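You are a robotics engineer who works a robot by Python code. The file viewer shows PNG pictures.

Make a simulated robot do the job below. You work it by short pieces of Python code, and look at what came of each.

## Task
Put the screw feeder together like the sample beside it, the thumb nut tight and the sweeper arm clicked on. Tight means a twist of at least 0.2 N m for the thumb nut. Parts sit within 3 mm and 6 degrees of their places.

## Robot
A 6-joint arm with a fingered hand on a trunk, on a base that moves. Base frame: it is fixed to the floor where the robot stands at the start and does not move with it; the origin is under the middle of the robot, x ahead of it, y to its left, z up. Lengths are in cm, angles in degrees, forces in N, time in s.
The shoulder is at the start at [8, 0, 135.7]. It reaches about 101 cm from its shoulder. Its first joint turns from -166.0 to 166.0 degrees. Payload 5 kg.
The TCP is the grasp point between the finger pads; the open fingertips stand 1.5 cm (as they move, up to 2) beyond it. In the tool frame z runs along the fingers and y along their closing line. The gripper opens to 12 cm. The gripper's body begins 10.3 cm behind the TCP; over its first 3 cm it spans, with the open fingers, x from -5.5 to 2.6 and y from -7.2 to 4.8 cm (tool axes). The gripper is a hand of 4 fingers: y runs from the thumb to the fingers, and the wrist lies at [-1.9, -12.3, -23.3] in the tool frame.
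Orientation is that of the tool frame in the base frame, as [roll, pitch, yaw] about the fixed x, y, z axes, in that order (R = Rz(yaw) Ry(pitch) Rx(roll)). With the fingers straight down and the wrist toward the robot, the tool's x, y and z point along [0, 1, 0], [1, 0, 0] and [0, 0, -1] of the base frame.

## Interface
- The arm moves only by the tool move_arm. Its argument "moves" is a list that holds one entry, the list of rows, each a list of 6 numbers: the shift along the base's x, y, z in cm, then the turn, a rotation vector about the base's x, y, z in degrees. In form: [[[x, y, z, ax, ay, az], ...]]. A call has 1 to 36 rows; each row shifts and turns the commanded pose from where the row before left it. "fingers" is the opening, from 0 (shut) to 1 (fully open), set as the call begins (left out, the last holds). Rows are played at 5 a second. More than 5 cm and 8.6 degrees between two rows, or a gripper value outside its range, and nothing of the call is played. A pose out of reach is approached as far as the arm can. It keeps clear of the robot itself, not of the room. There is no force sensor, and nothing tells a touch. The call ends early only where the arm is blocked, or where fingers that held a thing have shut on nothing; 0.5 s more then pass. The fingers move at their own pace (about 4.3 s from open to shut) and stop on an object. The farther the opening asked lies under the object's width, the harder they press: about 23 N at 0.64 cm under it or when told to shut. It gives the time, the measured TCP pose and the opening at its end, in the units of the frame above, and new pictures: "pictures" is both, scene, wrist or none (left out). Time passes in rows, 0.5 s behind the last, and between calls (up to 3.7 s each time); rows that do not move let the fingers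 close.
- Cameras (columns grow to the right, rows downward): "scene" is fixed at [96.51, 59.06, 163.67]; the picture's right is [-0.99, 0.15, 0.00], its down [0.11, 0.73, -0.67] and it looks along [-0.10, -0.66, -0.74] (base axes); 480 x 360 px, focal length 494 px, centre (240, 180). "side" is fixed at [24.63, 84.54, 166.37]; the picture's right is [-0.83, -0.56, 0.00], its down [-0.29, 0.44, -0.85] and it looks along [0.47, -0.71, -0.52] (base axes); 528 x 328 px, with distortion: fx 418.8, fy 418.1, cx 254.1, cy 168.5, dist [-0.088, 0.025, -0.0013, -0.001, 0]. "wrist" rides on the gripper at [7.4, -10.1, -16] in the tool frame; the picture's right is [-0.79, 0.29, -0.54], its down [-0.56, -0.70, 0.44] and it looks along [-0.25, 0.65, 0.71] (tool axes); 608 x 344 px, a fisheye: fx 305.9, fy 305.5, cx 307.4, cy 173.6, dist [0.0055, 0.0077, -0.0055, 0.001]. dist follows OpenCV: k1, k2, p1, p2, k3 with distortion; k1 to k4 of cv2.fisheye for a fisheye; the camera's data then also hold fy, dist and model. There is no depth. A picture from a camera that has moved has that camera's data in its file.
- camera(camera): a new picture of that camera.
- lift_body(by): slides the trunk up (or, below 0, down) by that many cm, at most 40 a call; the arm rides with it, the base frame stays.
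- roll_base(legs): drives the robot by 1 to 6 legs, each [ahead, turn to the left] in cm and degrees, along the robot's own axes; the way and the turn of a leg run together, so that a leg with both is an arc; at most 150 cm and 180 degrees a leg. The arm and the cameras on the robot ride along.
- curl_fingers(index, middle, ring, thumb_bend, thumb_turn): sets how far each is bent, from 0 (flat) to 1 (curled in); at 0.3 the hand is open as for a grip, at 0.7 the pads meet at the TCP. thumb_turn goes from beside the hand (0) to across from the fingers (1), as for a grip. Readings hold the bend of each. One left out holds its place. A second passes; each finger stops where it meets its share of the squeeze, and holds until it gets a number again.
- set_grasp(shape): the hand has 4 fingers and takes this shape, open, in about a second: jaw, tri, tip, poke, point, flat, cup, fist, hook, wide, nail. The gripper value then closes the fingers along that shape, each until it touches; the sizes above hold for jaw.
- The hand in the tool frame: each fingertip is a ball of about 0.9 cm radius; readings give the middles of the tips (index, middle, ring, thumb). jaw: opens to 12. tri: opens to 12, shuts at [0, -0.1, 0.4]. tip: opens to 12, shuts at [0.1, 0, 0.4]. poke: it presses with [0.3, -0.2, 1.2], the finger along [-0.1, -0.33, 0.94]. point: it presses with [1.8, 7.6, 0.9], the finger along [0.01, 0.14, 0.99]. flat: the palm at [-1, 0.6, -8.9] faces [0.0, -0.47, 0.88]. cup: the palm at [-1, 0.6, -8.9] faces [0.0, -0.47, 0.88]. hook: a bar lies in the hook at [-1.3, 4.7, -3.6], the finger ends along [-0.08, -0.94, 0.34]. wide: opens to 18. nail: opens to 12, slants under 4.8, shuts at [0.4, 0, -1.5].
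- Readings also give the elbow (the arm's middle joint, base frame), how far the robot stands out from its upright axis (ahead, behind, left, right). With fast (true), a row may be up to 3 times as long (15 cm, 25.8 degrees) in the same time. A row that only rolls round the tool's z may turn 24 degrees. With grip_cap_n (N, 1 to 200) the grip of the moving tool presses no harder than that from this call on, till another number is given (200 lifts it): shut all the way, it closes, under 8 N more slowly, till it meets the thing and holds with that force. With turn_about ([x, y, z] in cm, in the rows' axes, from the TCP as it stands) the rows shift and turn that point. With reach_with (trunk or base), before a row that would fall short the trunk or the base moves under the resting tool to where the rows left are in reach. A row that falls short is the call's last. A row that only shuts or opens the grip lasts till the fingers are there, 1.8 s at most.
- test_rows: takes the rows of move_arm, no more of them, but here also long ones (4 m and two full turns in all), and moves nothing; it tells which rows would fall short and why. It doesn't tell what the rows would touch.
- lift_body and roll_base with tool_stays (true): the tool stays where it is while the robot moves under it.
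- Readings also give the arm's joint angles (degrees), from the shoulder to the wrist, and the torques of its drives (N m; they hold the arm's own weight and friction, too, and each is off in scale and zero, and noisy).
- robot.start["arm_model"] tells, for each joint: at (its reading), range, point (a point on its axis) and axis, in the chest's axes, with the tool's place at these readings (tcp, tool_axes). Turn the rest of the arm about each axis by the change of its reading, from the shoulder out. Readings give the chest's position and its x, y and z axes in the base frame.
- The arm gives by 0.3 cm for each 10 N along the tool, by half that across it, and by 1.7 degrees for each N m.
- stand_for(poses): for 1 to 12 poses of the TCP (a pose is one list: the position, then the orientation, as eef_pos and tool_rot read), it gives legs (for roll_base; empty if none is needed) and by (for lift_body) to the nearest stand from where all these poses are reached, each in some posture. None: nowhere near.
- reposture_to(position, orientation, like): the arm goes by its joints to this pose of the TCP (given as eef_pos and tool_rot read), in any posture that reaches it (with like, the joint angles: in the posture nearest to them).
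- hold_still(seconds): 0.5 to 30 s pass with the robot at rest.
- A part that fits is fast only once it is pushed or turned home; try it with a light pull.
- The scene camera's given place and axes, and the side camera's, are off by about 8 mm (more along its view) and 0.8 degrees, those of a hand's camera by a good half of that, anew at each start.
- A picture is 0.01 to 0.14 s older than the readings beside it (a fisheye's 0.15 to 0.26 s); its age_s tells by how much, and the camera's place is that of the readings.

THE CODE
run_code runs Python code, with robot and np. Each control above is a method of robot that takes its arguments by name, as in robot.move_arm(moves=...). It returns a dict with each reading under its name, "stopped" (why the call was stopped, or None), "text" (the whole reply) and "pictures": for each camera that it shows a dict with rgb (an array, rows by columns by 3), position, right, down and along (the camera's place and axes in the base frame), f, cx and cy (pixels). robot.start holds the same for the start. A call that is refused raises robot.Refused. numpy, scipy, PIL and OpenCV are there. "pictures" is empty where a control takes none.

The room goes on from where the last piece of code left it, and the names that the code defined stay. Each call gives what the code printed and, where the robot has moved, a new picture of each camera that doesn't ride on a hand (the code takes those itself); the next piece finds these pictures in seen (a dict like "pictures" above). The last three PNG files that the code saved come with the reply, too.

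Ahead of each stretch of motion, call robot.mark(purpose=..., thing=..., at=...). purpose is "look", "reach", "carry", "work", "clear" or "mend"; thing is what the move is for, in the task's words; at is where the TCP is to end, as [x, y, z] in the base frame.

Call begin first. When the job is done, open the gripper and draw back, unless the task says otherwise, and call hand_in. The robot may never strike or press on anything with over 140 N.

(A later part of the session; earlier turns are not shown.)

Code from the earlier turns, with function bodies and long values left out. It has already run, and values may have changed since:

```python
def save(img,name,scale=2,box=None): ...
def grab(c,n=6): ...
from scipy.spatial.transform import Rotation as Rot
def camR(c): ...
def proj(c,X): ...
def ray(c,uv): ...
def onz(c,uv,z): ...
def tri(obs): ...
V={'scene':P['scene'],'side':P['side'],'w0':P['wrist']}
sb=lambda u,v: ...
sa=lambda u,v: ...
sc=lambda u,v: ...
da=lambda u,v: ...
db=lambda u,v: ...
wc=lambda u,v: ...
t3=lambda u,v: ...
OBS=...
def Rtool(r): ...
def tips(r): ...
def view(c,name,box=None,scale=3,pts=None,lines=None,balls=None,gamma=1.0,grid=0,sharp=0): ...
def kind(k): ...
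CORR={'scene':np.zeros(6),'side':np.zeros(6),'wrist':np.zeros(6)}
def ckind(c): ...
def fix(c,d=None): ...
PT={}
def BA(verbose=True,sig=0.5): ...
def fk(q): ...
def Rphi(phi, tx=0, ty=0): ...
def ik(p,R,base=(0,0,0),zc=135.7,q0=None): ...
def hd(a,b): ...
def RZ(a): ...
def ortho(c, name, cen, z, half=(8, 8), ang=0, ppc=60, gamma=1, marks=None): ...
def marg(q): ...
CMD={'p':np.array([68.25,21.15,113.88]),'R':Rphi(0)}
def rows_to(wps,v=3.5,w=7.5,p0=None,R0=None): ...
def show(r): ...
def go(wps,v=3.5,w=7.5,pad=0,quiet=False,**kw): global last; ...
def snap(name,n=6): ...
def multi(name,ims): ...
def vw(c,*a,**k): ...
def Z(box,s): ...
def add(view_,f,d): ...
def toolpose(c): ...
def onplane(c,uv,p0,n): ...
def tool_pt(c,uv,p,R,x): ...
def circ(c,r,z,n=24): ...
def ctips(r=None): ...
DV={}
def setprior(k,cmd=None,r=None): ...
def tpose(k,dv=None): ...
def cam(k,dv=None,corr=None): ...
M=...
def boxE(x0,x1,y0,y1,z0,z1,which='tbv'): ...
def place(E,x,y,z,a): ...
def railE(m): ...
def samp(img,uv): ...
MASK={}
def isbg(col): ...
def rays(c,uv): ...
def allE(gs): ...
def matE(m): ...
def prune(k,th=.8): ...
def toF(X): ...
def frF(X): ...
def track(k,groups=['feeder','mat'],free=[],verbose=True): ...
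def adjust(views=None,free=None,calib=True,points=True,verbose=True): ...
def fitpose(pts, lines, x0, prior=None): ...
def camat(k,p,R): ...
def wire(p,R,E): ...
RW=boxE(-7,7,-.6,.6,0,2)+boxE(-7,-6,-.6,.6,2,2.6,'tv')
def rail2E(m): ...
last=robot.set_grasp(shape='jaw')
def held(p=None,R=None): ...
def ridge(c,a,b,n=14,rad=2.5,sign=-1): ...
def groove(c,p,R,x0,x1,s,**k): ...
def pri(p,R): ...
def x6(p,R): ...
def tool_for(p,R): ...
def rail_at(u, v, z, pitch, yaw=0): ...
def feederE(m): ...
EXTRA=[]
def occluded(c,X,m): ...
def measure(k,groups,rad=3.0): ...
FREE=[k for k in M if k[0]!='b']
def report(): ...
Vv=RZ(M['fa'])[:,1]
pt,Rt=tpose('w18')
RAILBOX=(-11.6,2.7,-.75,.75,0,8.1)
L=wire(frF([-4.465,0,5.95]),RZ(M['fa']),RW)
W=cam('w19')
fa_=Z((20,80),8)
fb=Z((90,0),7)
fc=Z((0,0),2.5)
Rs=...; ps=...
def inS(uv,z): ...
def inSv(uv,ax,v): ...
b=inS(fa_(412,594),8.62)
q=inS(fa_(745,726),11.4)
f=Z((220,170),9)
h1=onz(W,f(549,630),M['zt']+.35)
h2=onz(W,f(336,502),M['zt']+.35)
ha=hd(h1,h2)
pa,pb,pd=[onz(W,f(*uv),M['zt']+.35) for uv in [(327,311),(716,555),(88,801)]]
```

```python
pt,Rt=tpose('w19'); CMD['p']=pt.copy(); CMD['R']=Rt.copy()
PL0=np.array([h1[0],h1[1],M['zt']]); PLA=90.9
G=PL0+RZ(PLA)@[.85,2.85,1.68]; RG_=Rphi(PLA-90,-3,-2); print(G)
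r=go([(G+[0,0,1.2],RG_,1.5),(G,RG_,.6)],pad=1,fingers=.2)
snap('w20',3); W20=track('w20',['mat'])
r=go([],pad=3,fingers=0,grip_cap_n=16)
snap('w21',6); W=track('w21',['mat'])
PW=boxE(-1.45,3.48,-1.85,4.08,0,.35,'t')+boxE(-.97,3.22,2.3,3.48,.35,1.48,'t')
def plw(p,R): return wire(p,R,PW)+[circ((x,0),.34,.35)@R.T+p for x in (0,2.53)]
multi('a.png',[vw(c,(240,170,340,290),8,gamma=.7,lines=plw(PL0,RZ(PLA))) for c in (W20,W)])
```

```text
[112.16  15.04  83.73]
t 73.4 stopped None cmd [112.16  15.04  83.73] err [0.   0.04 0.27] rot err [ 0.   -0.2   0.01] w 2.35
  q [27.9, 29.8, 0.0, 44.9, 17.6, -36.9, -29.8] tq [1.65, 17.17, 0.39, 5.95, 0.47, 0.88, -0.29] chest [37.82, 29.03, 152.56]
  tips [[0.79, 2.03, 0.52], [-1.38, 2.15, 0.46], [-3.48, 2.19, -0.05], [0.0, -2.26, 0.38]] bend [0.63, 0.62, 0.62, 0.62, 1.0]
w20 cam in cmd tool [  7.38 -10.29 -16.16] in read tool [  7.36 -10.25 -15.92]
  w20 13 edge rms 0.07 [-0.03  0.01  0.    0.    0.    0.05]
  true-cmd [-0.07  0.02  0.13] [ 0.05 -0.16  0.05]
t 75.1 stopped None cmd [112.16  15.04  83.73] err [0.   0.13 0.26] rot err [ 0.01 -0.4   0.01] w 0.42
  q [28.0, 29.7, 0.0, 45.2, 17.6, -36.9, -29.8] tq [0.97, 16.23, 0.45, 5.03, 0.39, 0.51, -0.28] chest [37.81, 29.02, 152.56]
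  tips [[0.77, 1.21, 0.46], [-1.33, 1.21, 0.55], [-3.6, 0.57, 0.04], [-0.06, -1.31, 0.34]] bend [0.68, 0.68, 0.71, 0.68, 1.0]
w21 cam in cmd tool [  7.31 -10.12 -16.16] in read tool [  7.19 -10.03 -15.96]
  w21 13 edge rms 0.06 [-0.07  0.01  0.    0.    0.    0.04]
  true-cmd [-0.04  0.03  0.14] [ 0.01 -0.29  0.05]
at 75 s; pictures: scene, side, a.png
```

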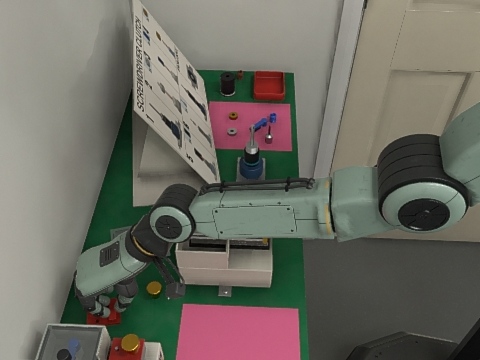

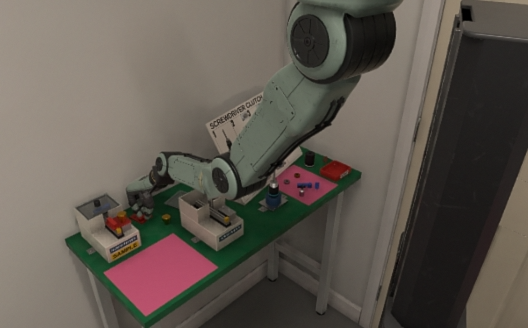

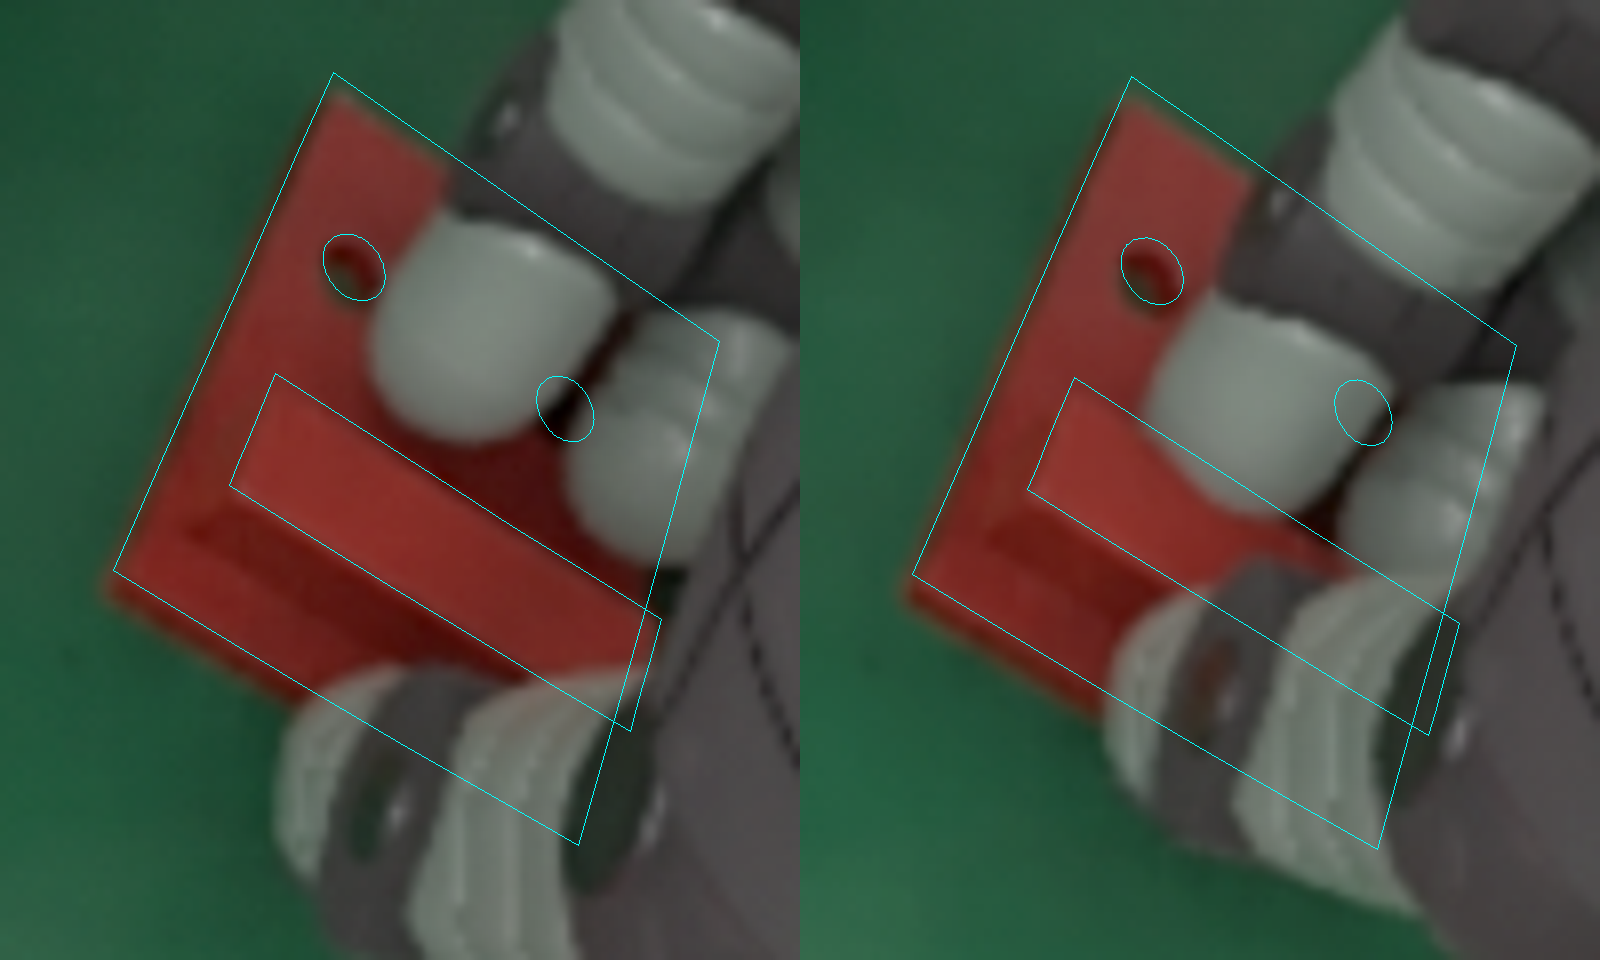

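```python
def redness(c):
    a=c['rgb'].astype(np.float32); return a[...,0]-a[...,1]
def edgepts(c,img,a,b,n=8,rad=3,th=6):
    X=np.linspace(a,b,n); uv=proj(c,X); tg=proj(c,X+.01*(b-a))-uv
    nn=np.c_[-tg[:,1],tg[:,0]]/np.linalg.norm(tg,axis=1)[:,None]; ts=np.arange(-rad-2,rad+2.01,.25)
    pr=samp(img,uv[:,None]+ts[None,:,None]*nn[:,None]); out=[]
    for j in range(n):
        gr=np.abs(np.gradient(pr[j])); i=8+np.argmax(gr[8:-8])
        if i in(8,len(ts)-9) or gr[i]*4<th: continue
        w=gr[i-6:i+7]**2; out.append(uv[j]+nn[j]*(ts[i-6:i+7]@w/w.sum()))
    return out
PE=[((3.48,-1.6,0.03),(3.48,3.8,0.03),12),((3.3,4.08,0.03),(1.3,4.08,0.03),6),((3.3,-1.85,.33),(2.3,-1.85,.33),4)]
def plate_lines(c,p,R,rad=3,E=PE):
    img=redness(c); return [(c,a,b,uv,.3) for a,b,n in E for uv in edgepts(c,img,p+R@a,p+R@b,n,rad)]
def tiltprior(R0_,sd): return lambda R:list(np.degrees(Rot.from_matrix(R0_.T@R).as_rotvec()[:2])/sd)
# w20: the plate has not moved, so its apparent shift is the hand's error
p20,R20=fitpose([],plate_lines(W20,PL0-[0,0,.15],RZ(PLA)),x6(PL0,RZ(PLA)),lambda p,R:tiltprior(RZ(PLA),.1)(R)+list((p-PL0)/[.08,.08,.15]))
p21,R21=fitpose([],plate_lines(W,p20,R20),x6(p20,R20),lambda p,R:tiltprior(RZ(PLA),.1)(R)+[(p[2]-p20[2])/.01])
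pt,Rt=tpose('w21'); HELD=(Rt.T@(p21-pt),Rt.T@R21); print((pt+np.array(last['fingertips'])@Rt.T-p21)@R21)
robot.mark(purpose='carry',thing='red hold-down plate',at=list(frF([-8.15,0,10.2])))
r=go([(CMD['p']+[0,0,1.2],None,.6),(CMD['p']+[0,0,5],None,1.3)],pad=2)
snap('w22',6); W=track('w22',['mat']); V['scene22']=grab('scene',2); V['side22']=grab('side',2)
L=plw(*held(*tpose('w22')))
multi('a.png',[vw(cam('w21'),(240,170,340,290),8,gamma=.7,lines=plw(p21,R21)),vw(W,(240,170,340,290),8,gamma=.7,lines=L)])
multi('b.png',[vw(cam('scene22'),(65,270,145,330),10,gamma=.7,lines=L),vw(cam('side22'),(115,185,165,230),14,gamma=.6,lines=L)])
```

```text
pose [115.07  14.08  81.83   0.03   0.02  90.74] sd [0.03 0.02 0.05 0.1  0.1  0.21] 
 res [-1.  -1.1  0.9  0.9  0.5 -0.1 -0.5 -1.   0.2 -0.6  0.   1.2  0.4  0.1 -0.   0.   0.1 -2.2  0.3  1.3  0.4 -0.1  0.3  0.2  0.6 -2.  -1.5]
pose [115.02  14.1   81.83  -0.02  -0.03  90.98] sd [0.01 0.01 0.01 0.1  0.1  0.22] 
 res [-0.3 -0.  -0.  -0.6  1.6  1.1  1.3 -0.2 -0.4 -1.2 -0.1 -1.  -1.1 -0.6 -0.5 -0.2 -0.2  3.9  0.  -0.3 -1.2  0.  -0.2 -0.3  0.2]
[[ 1.78  1.65  1.63]
 [-0.32  1.65  1.61]
 [-2.57  2.32  2.17]
 [ 0.95  4.17  1.63]]
t 76.6 stopped None cmd [112.16  15.04  88.73] err [-0.01  0.19  0.18] rot err [ 0.1 -0.1  0. ] w 0.33
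  q [27.9, 26.6, 0.0, 59.1, 14.2, -47.5, -25.2] tq [1.82, 19.43, 0.21, 7.6, 0.64, 1.43, -0.28] chest [37.86, 29.03, 152.55]
  tips [[0.77, 1.21, 0.46], [-1.52, 1.15, 0.53], [-3.6, 0.57, 0.04], [-0.06, -1.31, 0.34]] bend [0.67, 0.68, 0.71, 0.68, 1.0]
w22 cam in cmd tool [  7.29 -10.09 -16.14] in read tool [  7.14 -10.07 -15.96]
  w22 17 edge rms 0.06 [-0.07  0.01  0.    0.    0.01  0.04]
  true-cmd [-0.05  0.03  0.11] [ 0.03 -0.11  0.03]
at 77 s; pictures: scene, side, a.png, b.png
```

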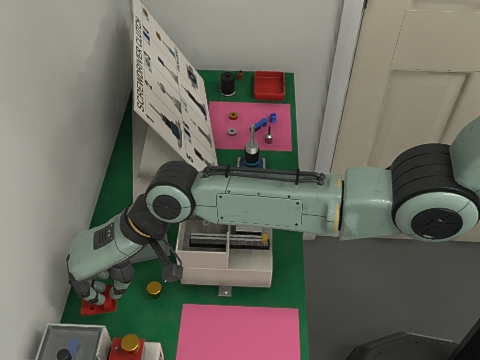

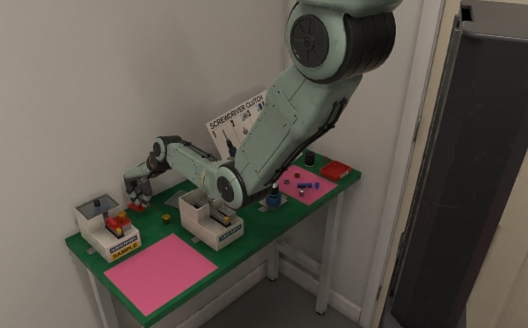

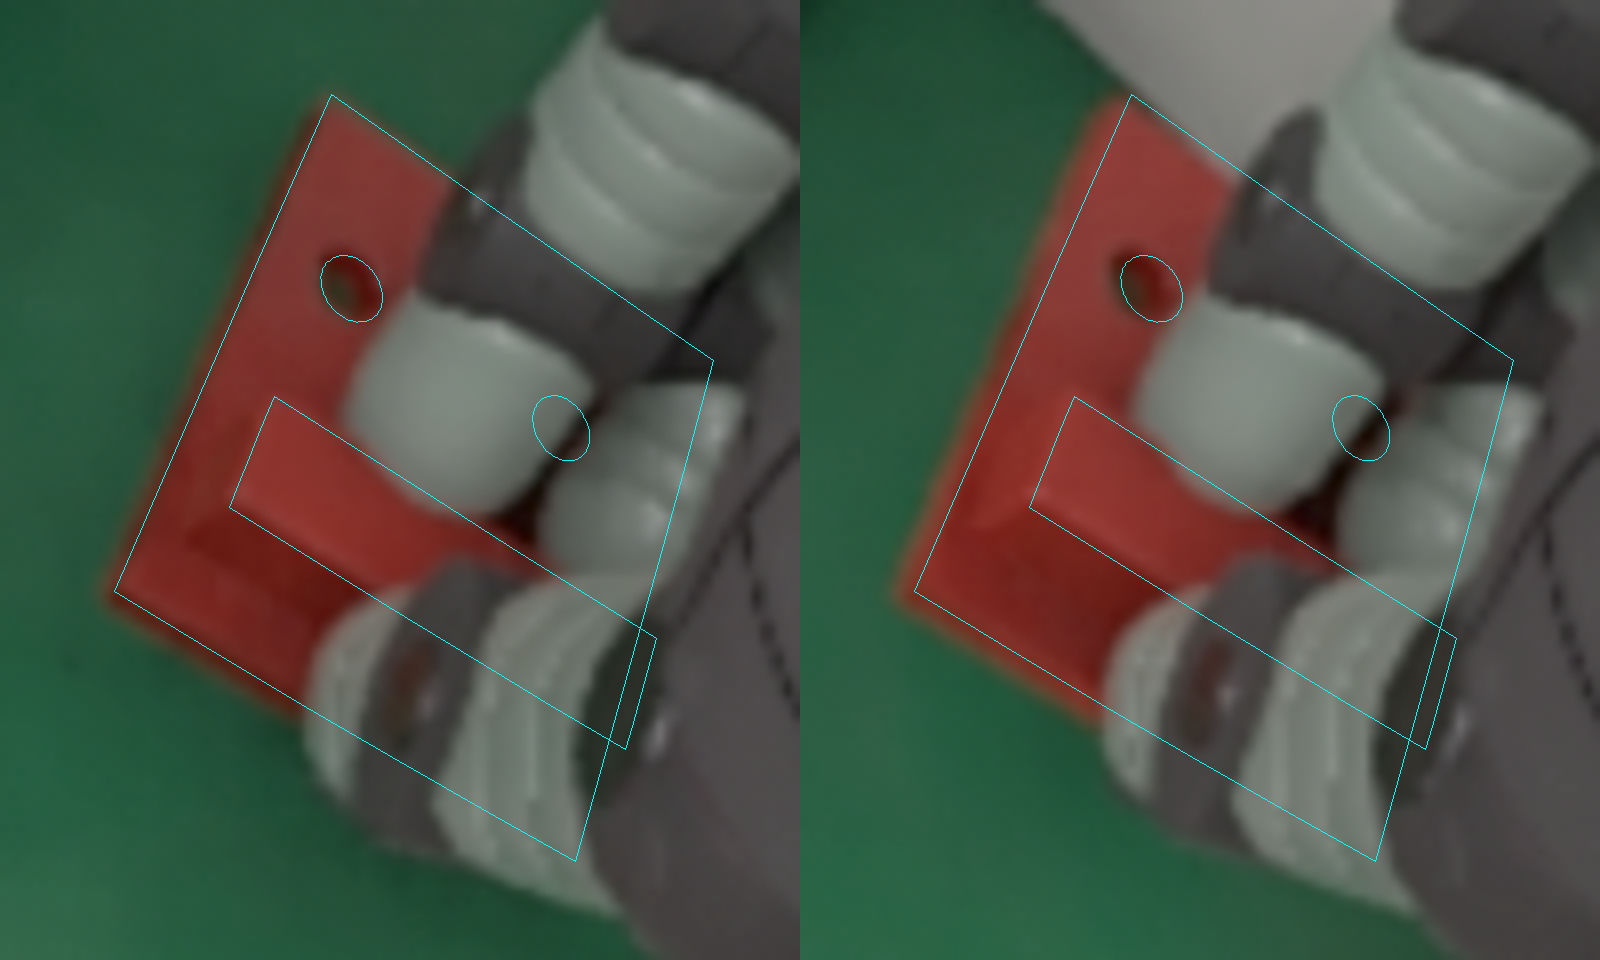

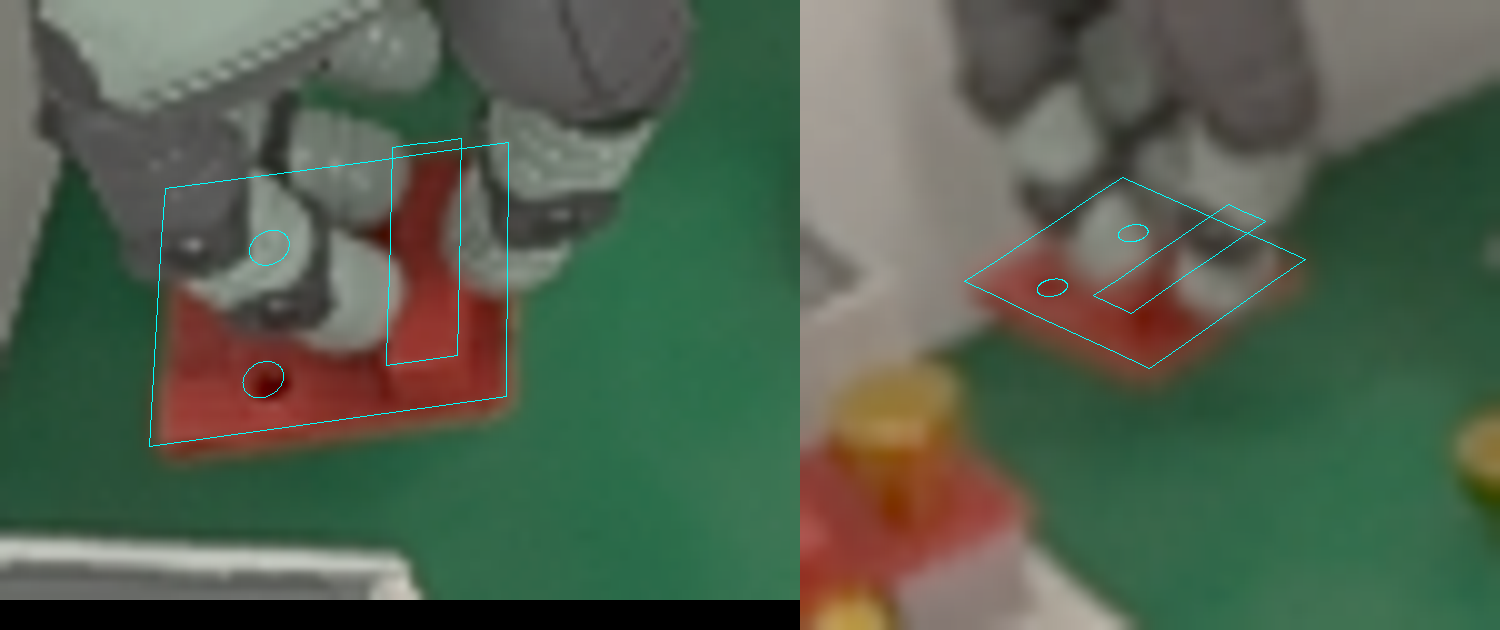

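```python
STUD=np.array([-9.02,-2.82]); 
def plate_at(du,dv,z,yaw=0,rx=0,ry=0):
    return tool_for(frF([STUD[0]+du,STUD[1]+dv,z]),RZ(M['fa']+yaw)@Rot.from_euler('xy',[rx,ry],degrees=True).as_matrix())
p,R=plate_at(0,0,10.3); print(p)
r=go([([111.3,14.8,93.5],None,2.5),([107,13.5,97.5],RZ(80)@R),([95,10.5,98.3],RZ(30)@R),(p+[.3,.1,3.2],RZ(2)@R,3),(p+[-.1,0,1.8],R,1.6),(p,R,.9)],pad=2)
MASK['w23']=[(248,248),(279,175),(340,212),(320,285)]
snap('w23',8); W=track('w23'); V['scene23']=grab('scene',2); V['side23']=grab('side',2)
pt,Rt=tpose('w23'); L=plw(*held(pt,Rt))
def pins(): return [frF(circ((u,STUD[1]),.25,z)) for u,z in [(-9.02,9.56),(-6.48,9.18),(-6.48,8.3),(-9.02,8.3)]]
view(W,'a.png',scale=2.5,gamma=.7,lines=allE(['feeder','mat']))
multi('b.png',[vw(W,(225,170,325,290),8,gamma=.7),vw(W,(225,170,325,290),8,gamma=.7,lines=L+pins())])
```

```text
[86.61  8.08 94.4 ]
t 81.3 stopped None cmd [86.61  8.08 94.4 ] err [0.   0.   0.02] rot err [ 0.07 -0.03  0.33] w 0.48
  q [22.2, 7.4, 0.0, 96.3, -41.1, -101.0, 78.6] tq [1.67, 10.43, 0.99, 6.41, -1.53, 0.32, -0.16] chest [37.85, 29.03, 152.56]
  tips [[0.77, 1.21, 0.46], [-1.43, 1.05, 0.48], [-3.6, 0.57, 0.04], [0.06, -1.32, 0.26]] bend [0.67, 0.68, 0.71, 0.68, 1.0]
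w23 cam in cmd tool [  7.38  -9.97 -15.93] in read tool [  7.45  -9.94 -15.89]
  w23 123 edge rms 0.13 [ 0.05 -0.03 -0.   -0.03  0.11  0.02]
  true-cmd [ 0.05 -0.08 -0.02] [-0.03  0.1   0.2 ]
at 81 s; pictures: scene, side, a.png, b.png
```

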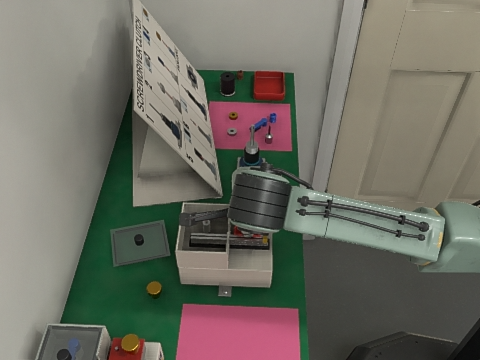

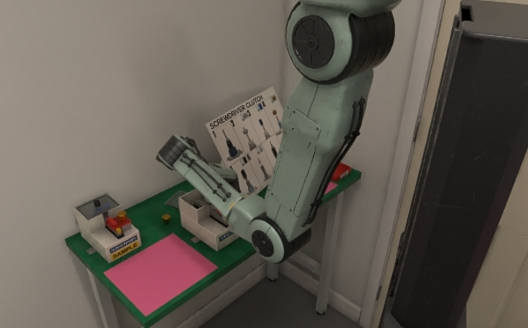

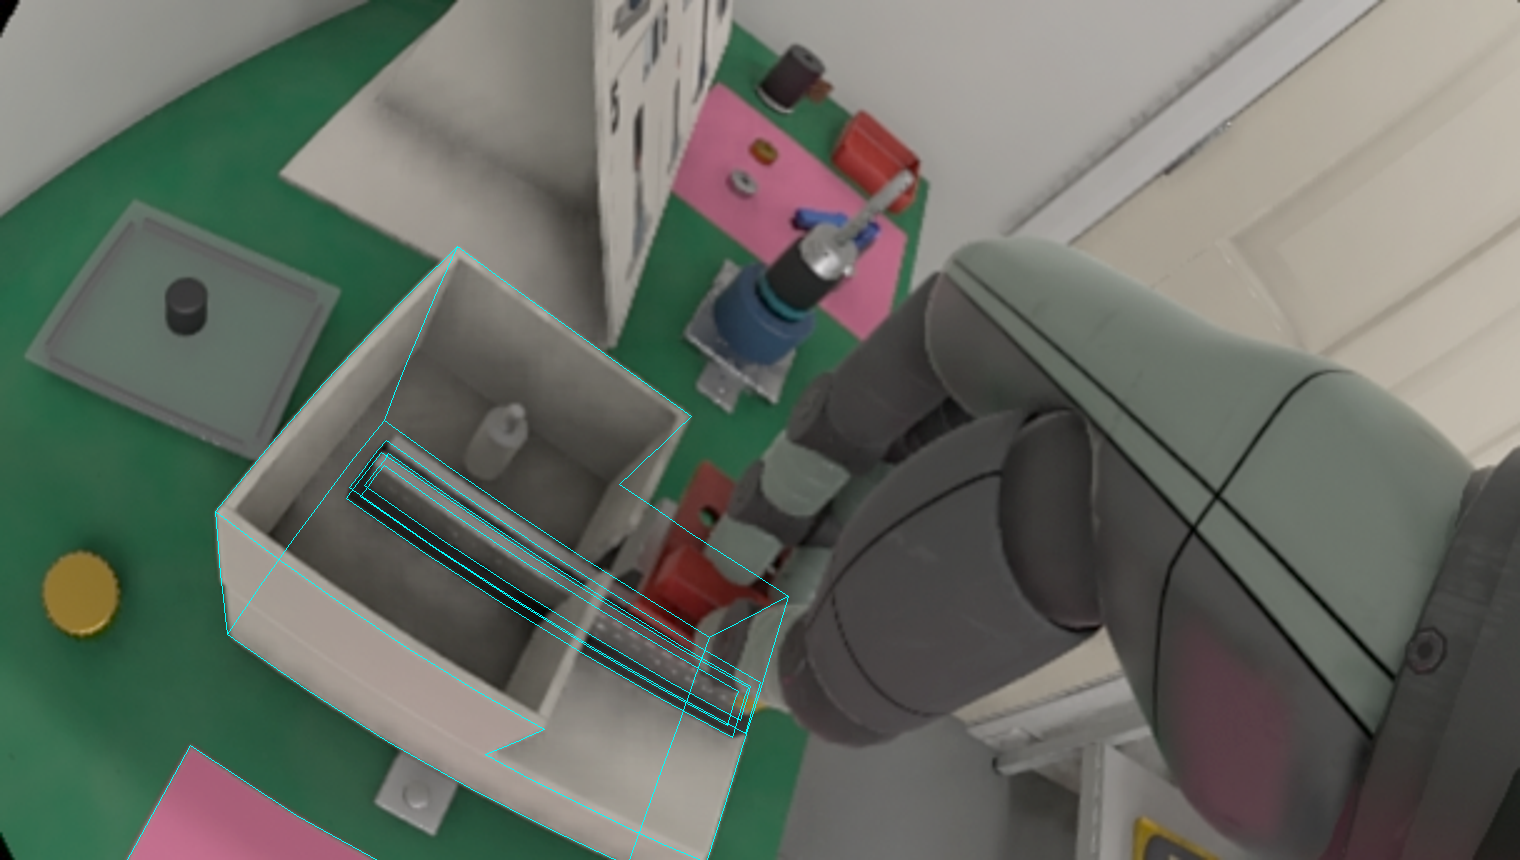

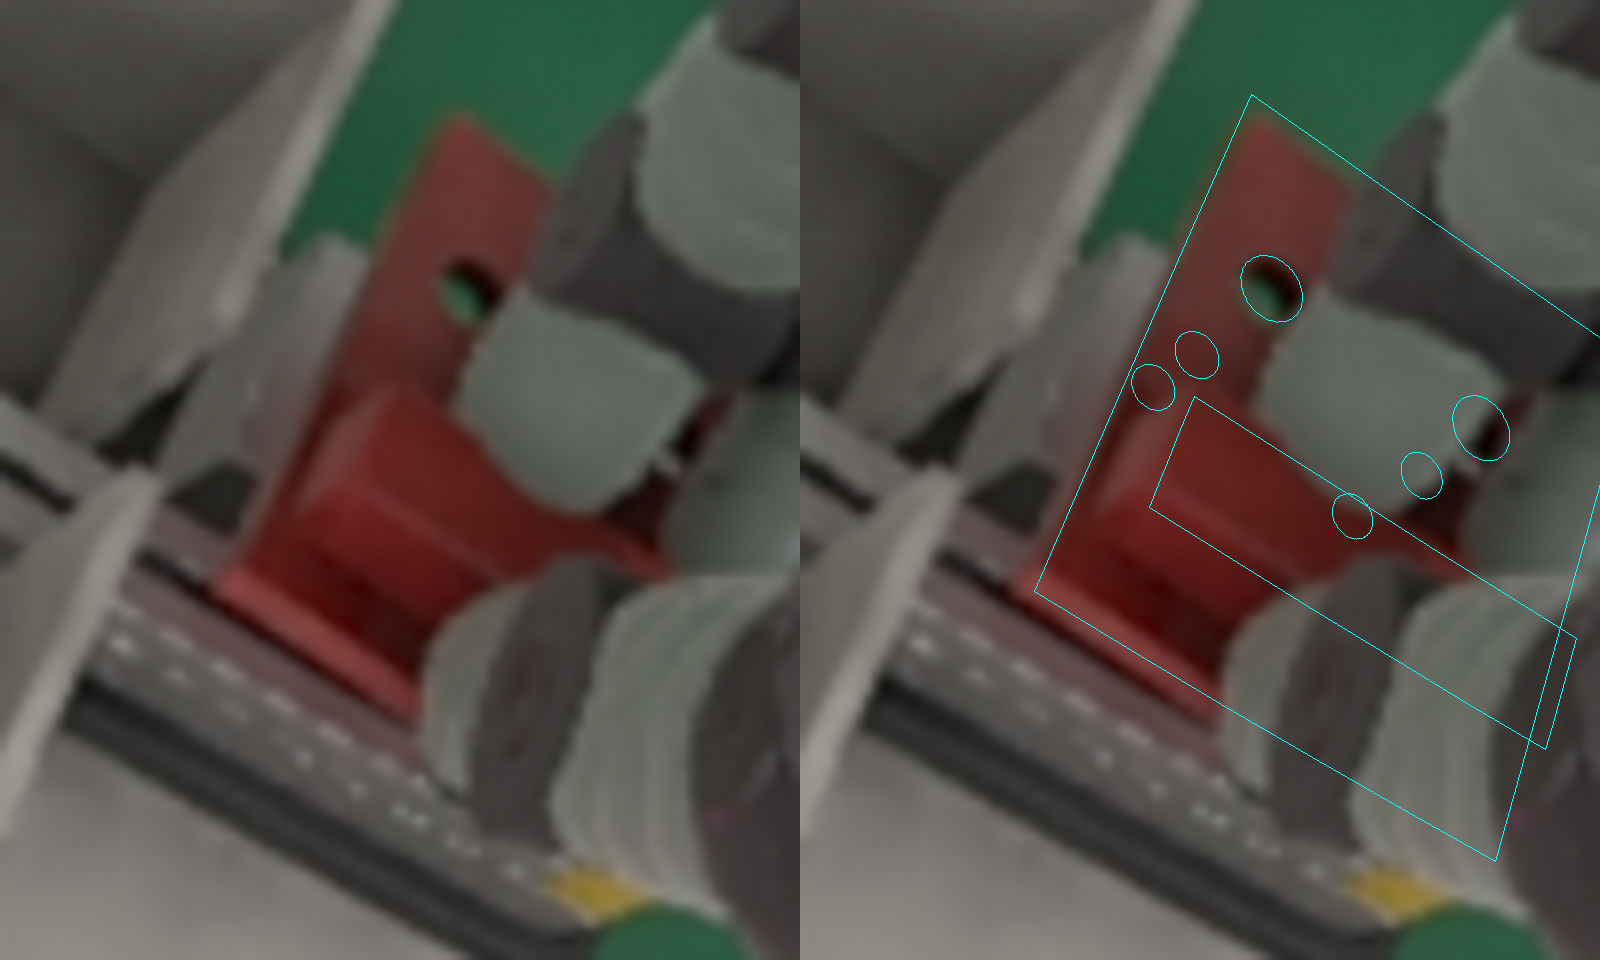

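```python
def stretch(c,lo,hi,ch=None):
    a=c['rgb'].astype(float)
    if ch is not None: a=np.repeat(a[...,ch:ch+1],3,2)
    return dict(c,rgb=np.clip((a-lo)/(hi-lo)*255,0,255).astype(np.uint8))
bx=(245,175,315,265)
multi('a.png',[vw(stretch(cam('w21'),0,120),bx,11,gamma=.8),vw(stretch(W,0,100),bx,11,gamma=.8)])
p0,R0_=held(pt,Rt); grip0=p0+R0_@[.8,2.9,1.4]
def prip(p,R): return list((p+R@[.8,2.9,1.4]-grip0)/.08)+tiltprior(R0_,np.array([5,1.5]))(R)
pp,Rp=fitpose([],plate_lines(W,p0,R0_,4),x6(p0,R0_),prip)
pp,Rp=fitpose([],plate_lines(W,pp,Rp,2),x6(pp,Rp),prip)
def prep(): print('stud hole',toF(pp),'dowel hole',toF(pp+Rp@[2.53,0,0]),'rpy',Rot.from_matrix(RZ(-M['fa'])@Rp).as_euler('xyz',degrees=True))
prep()
multi('b.png',[vw(cam('scene23'),(220,205,285,260),12,gamma=.6,lines=plw(pp,Rp)),vw(W,bx,8,gamma=.6,lines=plw(pp,Rp))])
```

```text
pose [ 85.01   5.44  92.24   2.17   0.08 -11.98] sd [0.03 0.04 0.06 0.4  1.   0.24] 
 res [ 0.1  0.8  1.4  3.4 -0.7 -1.7 -2.2 -9.3  3.4  1.1  3.6 -0.  -0.2 -0.2  0.1  0.4  0.5 -0.1 -0.6  0.2 -0.6  0.1  0.2  0.4 -0. ]
pose [ 85.04   5.43  92.21   2.56  -0.64 -11.99] sd [0.03 0.04 0.06 0.39 1.   0.25] 
 res [ 0.3  0.7  1.5  1.5 -1.3 -3.1 -1.6  2.2 -2.   1.7  0.4 -1.1  0.2  0.3  0.1 -0.2 -0.5  0.4  0.3 -0.5 -0.   0.2  0.5 -0.5]
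stud hole [-9.05 -2.82 10.16] dowel hole [-6.52 -2.88 10.19] rpy [ 2.56 -0.64 -1.4 ]
at 81 s; pictures: a.png, b.png
```

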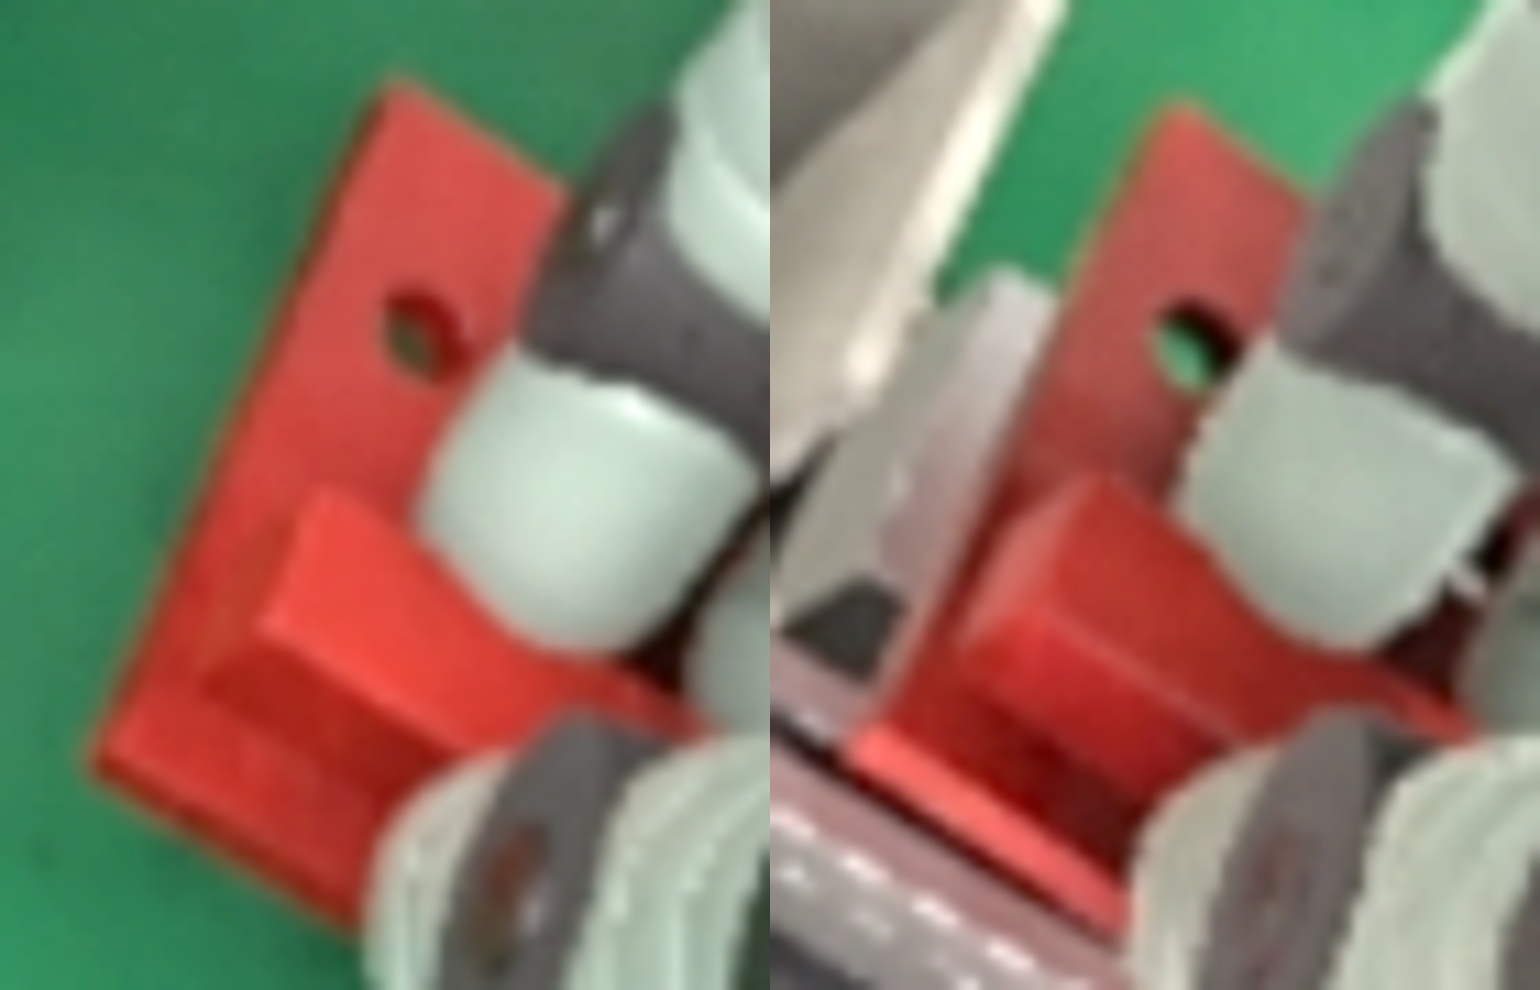

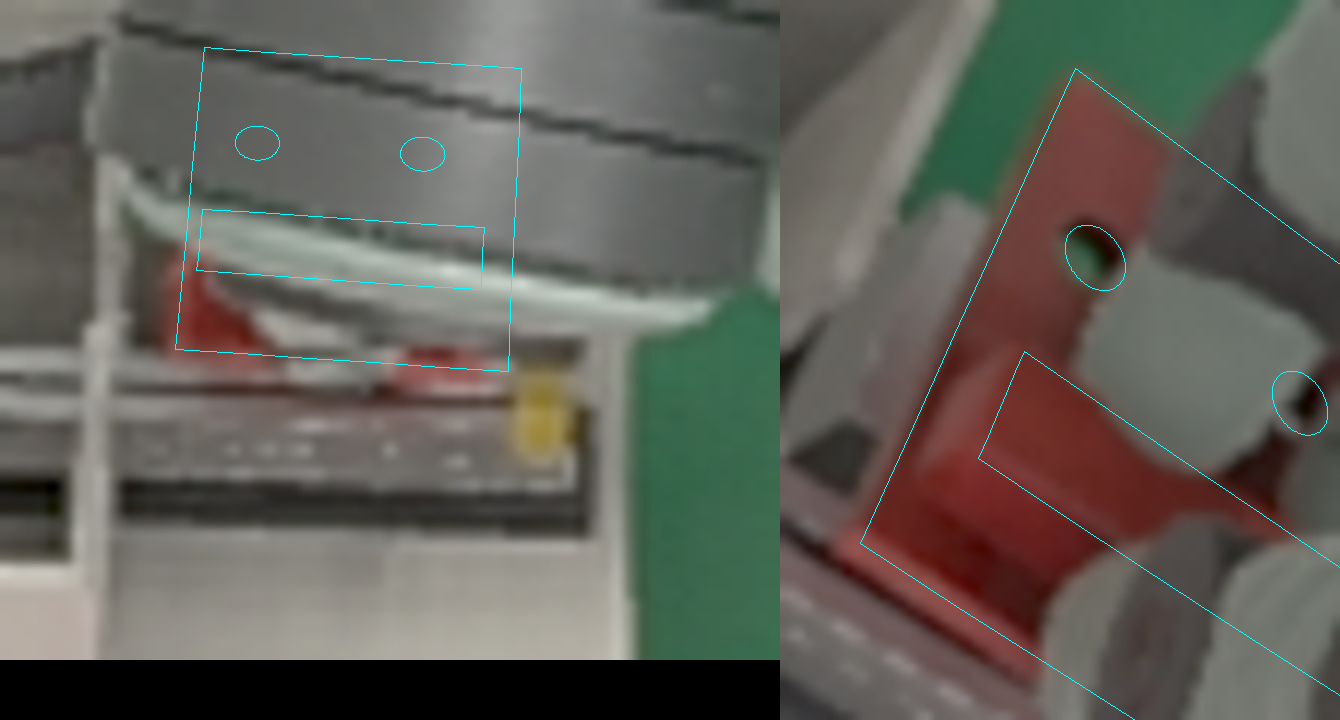

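```python
f=Z(bx,11); W21=cam('w21')
def mp(uv,z): return (onplane(W21,f(*uv),p21+R21[:,2]*z,R21[:,2])-p21)@R21
MP={'far':mp((400,70),.38),'hole':mp((424,333),.38),'rft':mp((320,487),1.58),'rnt':mp((255,622),1.58),'rb':mp((198,682),.38),'nb':mp((82,768),0),'rnt2':mp((470,752),1.58),'nb2':mp((360,935),0)}
print(MP)
def fit_plate(W,f,d,p0,R0_):
    return fitpose([(W,MP[k],f(*d[k]),s) for k,s in [('far',.5),('hole',.3),('rft',.6),('rnt',.5),('rb',1),('nb',.6)] if k in d],[(W,MP[k[:-1]],MP[k],f(*d[k]),.5) for k in ['rnt2','nb2'] if k in d],x6(p0,R0_),prip)
pp,Rp=fit_plate(W,f,dict(far=(414,95),hole=(426,343),rft=(328,474),rnt=(262,606),rb=(182,658),nb=(68,757),rnt2=(468,742),nb2=(358,935)),p0,R0_); prep()
HELD=(Rt.T@(pp-pt),Rt.T@Rp); CMD['p']=pt.copy(); CMD['R']=Rt.copy()
for k in ['w2','w4','w13','scene']: pass
multi('b.png',[vw(cam('w2'),(140,105,190,160),10,lines=pins(),gamma=.8),vw(cam('w13'),(95,110,150,165),10,lines=pins(),gamma=.8),vw(cam('scene'),(232,212,268,238),16,lines=pins())])
```

```text
{'far': array([ 3.51, -1.86,  0.38]), 'hole': array([ 2.6 , -0.02,  0.38]), 'rft': array([3.28, 2.37, 1.58]), 'rnt': array([3.33, 3.44, 1.58]), 'rb': array([3.12, 3.28, 0.38]), 'nb': array([3.47, 4.02, 0.  ]), 'rnt2': array([1.76, 3.41, 1.58]), 'nb2': array([1.36, 4.02, 0.  ])}
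pose [ 85.06   5.47  92.19   2.24  -0.59 -13.01] sd [0.04 0.05 0.07 0.49 0.82 0.4 ] 
 res [-0.7 -1.   0.5  0.6 -0.4  0.2 -0.8 -0.7  1.2  1.1  1.4 -0.9 -0.3 -0.6  0.3  0.2 -0.2  0.5 -0.5]
stud hole [-9.04 -2.78 10.14] dowel hole [-6.51 -2.89 10.17] rpy [ 2.24 -0.59 -2.41]
at 81 s; pictures: b.png
```

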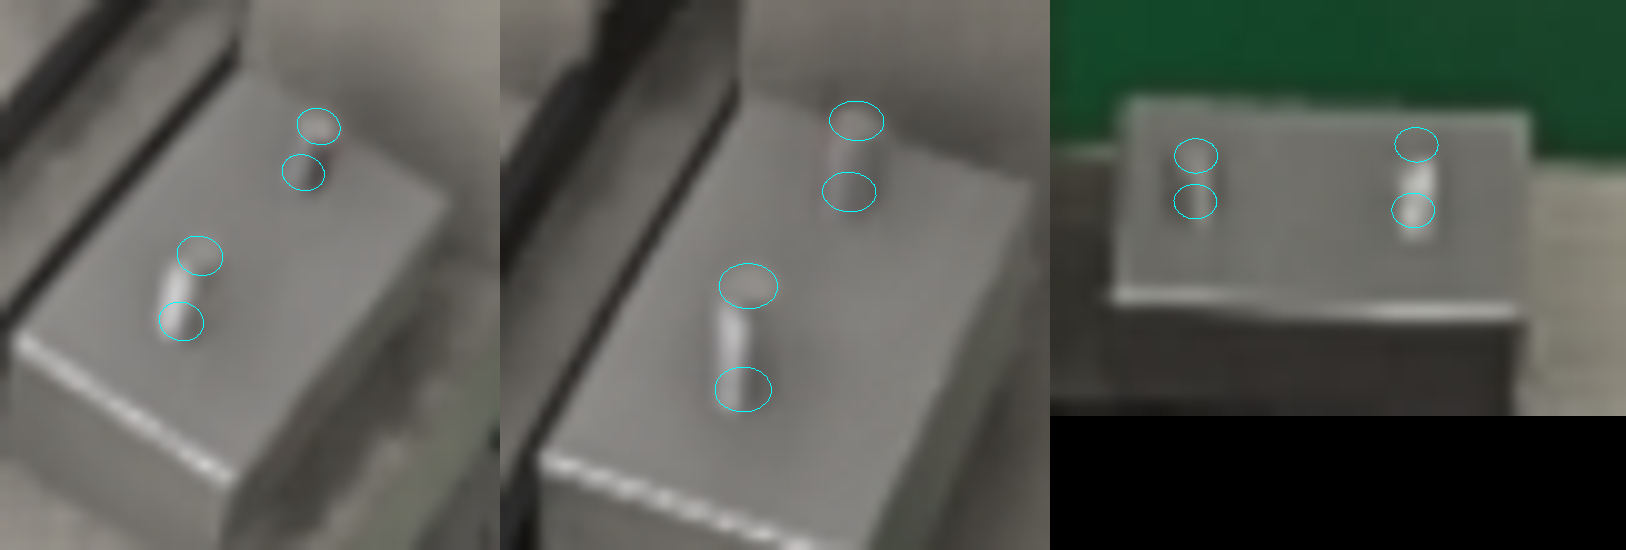

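```python
r=go([plate_at(-.06,.04,9.9)+(.2,),plate_at(-.06,.04,9.2)+(.25,)],pad=2,w=2)
def look_plate(k):
    global W,pt,Rt
    MASK[k]=MASK['w23']; snap(k,8); W=track(k); pt,Rt=tpose(k); p,R=held(pt,Rt); print('rigid: stud hole',toF(p+R@[.06,-.02,0]))
    multi('a.png',[vw(stretch(W,0,110),bx,11,gamma=.8),vw(stretch(W,0,110),bx,11,gamma=.8,lines=pins(),pts=[p+R@q for q in MP.values()])])
look_plate('w24')
```

```text
t 83.2 stopped None cmd [86.54  8.15 93.31] err [-0.01  0.24  0.05] rot err [-0.04  0.2   0.23] w 0.47
  q [20.7, 6.7, 0.0, 94.4, -43.3, -98.8, 78.6] tq [1.69, 9.88, 0.25, 7.11, -1.5, 0.17, -0.24] chest [37.85, 29.04, 152.55]
  tips [[0.8, 1.16, 0.46], [-1.43, 0.95, 0.4], [-3.6, 0.57, 0.04], [0.0, -1.54, 0.39]] bend [0.68, 0.7, 0.71, 0.68, 1.0]
w24 cam in cmd tool [  7.39 -10.12 -15.93] in read tool [  7.43  -9.84 -15.9 ]
  w24 121 edge rms 0.18 [ 0.05  0.02 -0.04 -0.06  0.05  0.02]
  true-cmd [ 0.02  0.09 -0.03] [-0.12  0.23  0.09]
rigid: stud hole [-9.02 -2.71  9.18]
at 83 s; pictures: scene, side, a.png
```

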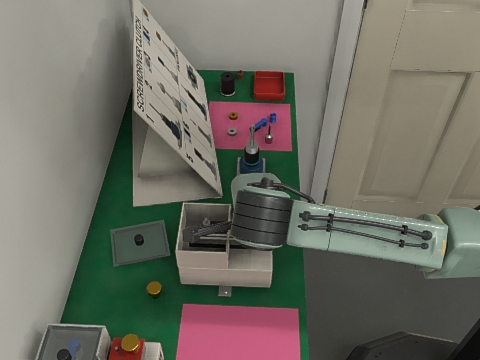

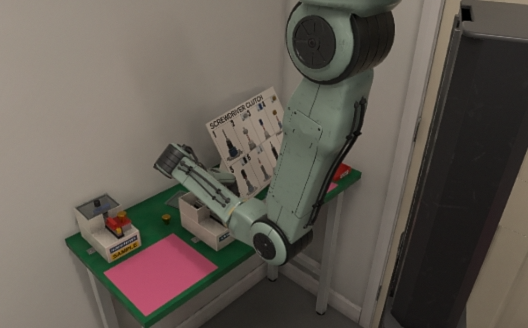

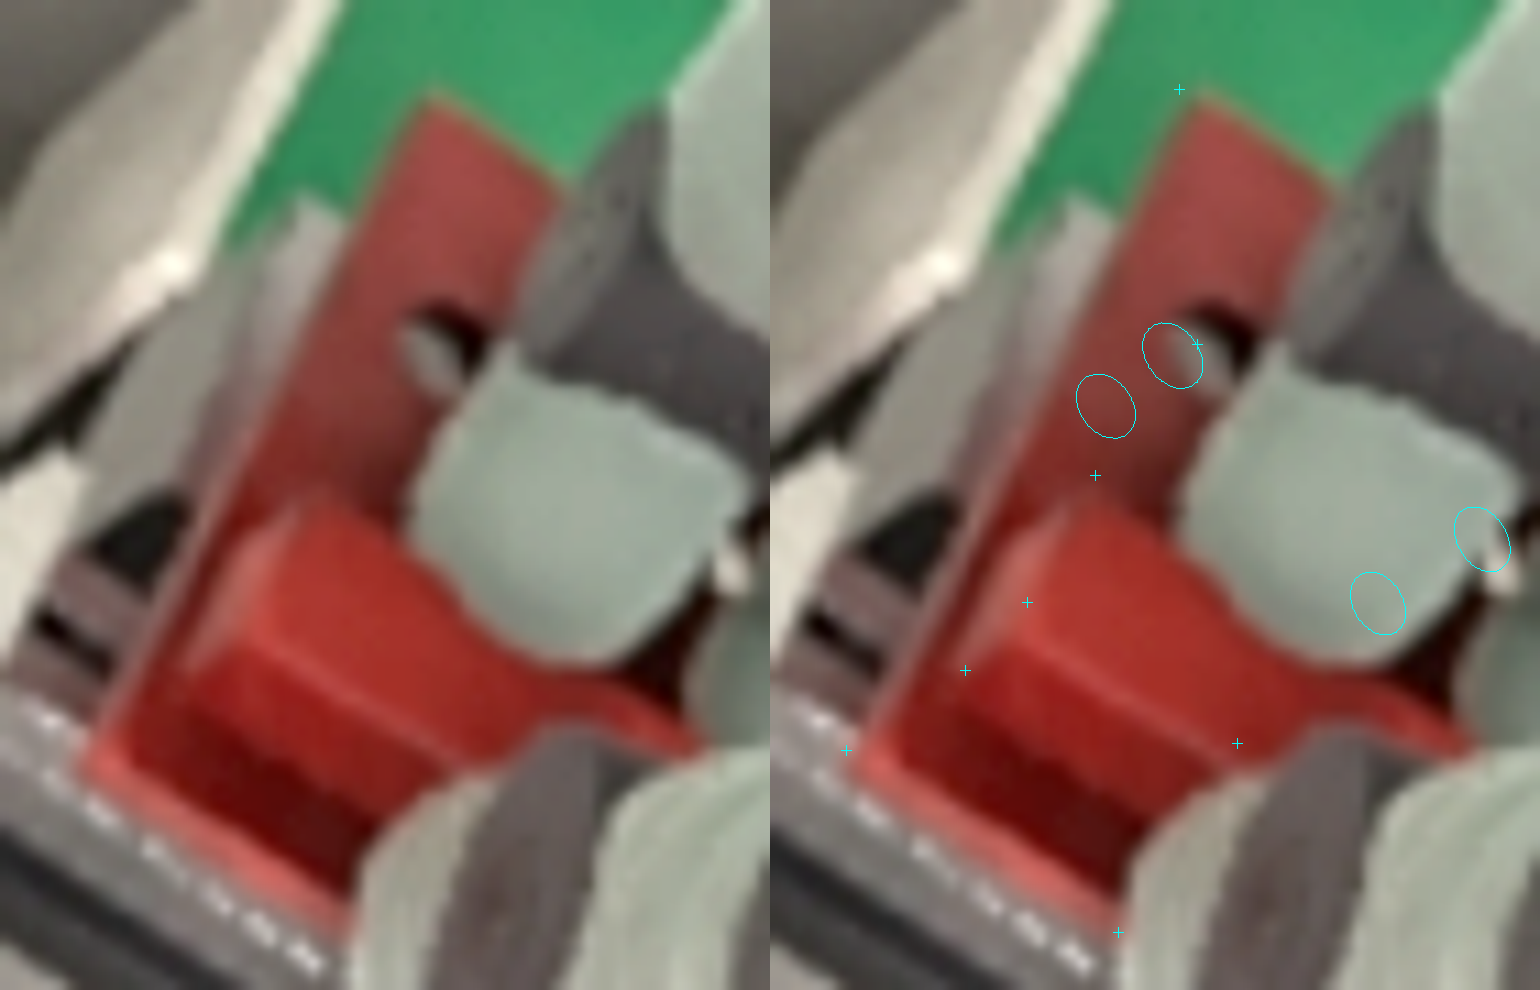

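```python
p0,R0_=held(pt,Rt); grip0=p0+R0_@[.8,2.9,1.4]+.1*Vv
pp,Rp=fit_plate(W,f,dict(far=(433,87),hole=(447,348),rft=(325,497),rnt=(260,630),rb=(185,678),nb=(75,775),rnt2=(458,765),nb2=(350,945)),p0,R0_)
def prep(): print('stud hole',toF(pp+Rp@[.06,-.02,0]),'dowel hole',toF(pp+Rp@[2.6,-.02,0]),'rpy',Rot.from_matrix(RZ(-M['fa'])@Rp).as_euler('xyz',degrees=True))
prep()
for z in [9.3,9.5,9.7,9.9]: print(toF(onz(W,f(447,348),M['zt']+z)))
print('block corner',[toF(onz(W,f(303,195),M['zt']+z)) for z in (8.2,8.3)], [toF(onz(cam('w23'),f(228,262),M['zt']+z)) for z in (8.2,8.3)],[toF(PT[k]) for k in ['blk_br','blk_fr','blk_fl']])
def plw(p,R): return wire(p,R,PW)+[circ((x,-.02),.34,z)@R.T+p for x in (.06,2.6) for z in (0,.38)]
b2=(275,195,325,240)
multi('a.png',[vw(stretch(W,0,110),b2,16,gamma=.8),vw(stretch(W,0,110),b2,16,gamma=.8,lines=pins()+plw(pp,Rp))])
```

```text
pose [ 84.98   5.63  91.42  -3.5    0.53 -10.41] sd [0.03 0.05 0.06 0.51 0.85 0.39] 
 res [ 0.2 -0.4 -0.6  0.2  0.4  0.1 -0.9 -0.1  1.3  0.9  0.6 -1.   0.2 -0.3 -0.7  0.6  0.1 -0.7  0.2]
stud hole [-9.09 -2.66  9.37] dowel hole [-6.55 -2.65  9.35] rpy [-3.5   0.53  0.19]
[-6.71 -3.01  9.3 ]
[-6.64 -2.84  9.5 ]
[-6.57 -2.66  9.7 ]
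[-6.49 -2.48  9.9 ]
block corner [array([-5.59, -4.34,  8.2 ]), array([-5.56, -4.25,  8.3 ])] [array([-5.56, -4.35,  8.2 ]), array([-5.53, -4.28,  8.3 ])] [array([-5.66, -4.37,  8.34]), array([-10.41,  -4.32,   8.28]), array([-10.34,  -1.44,   8.2 ])]
at 83 s; pictures: a.png
```

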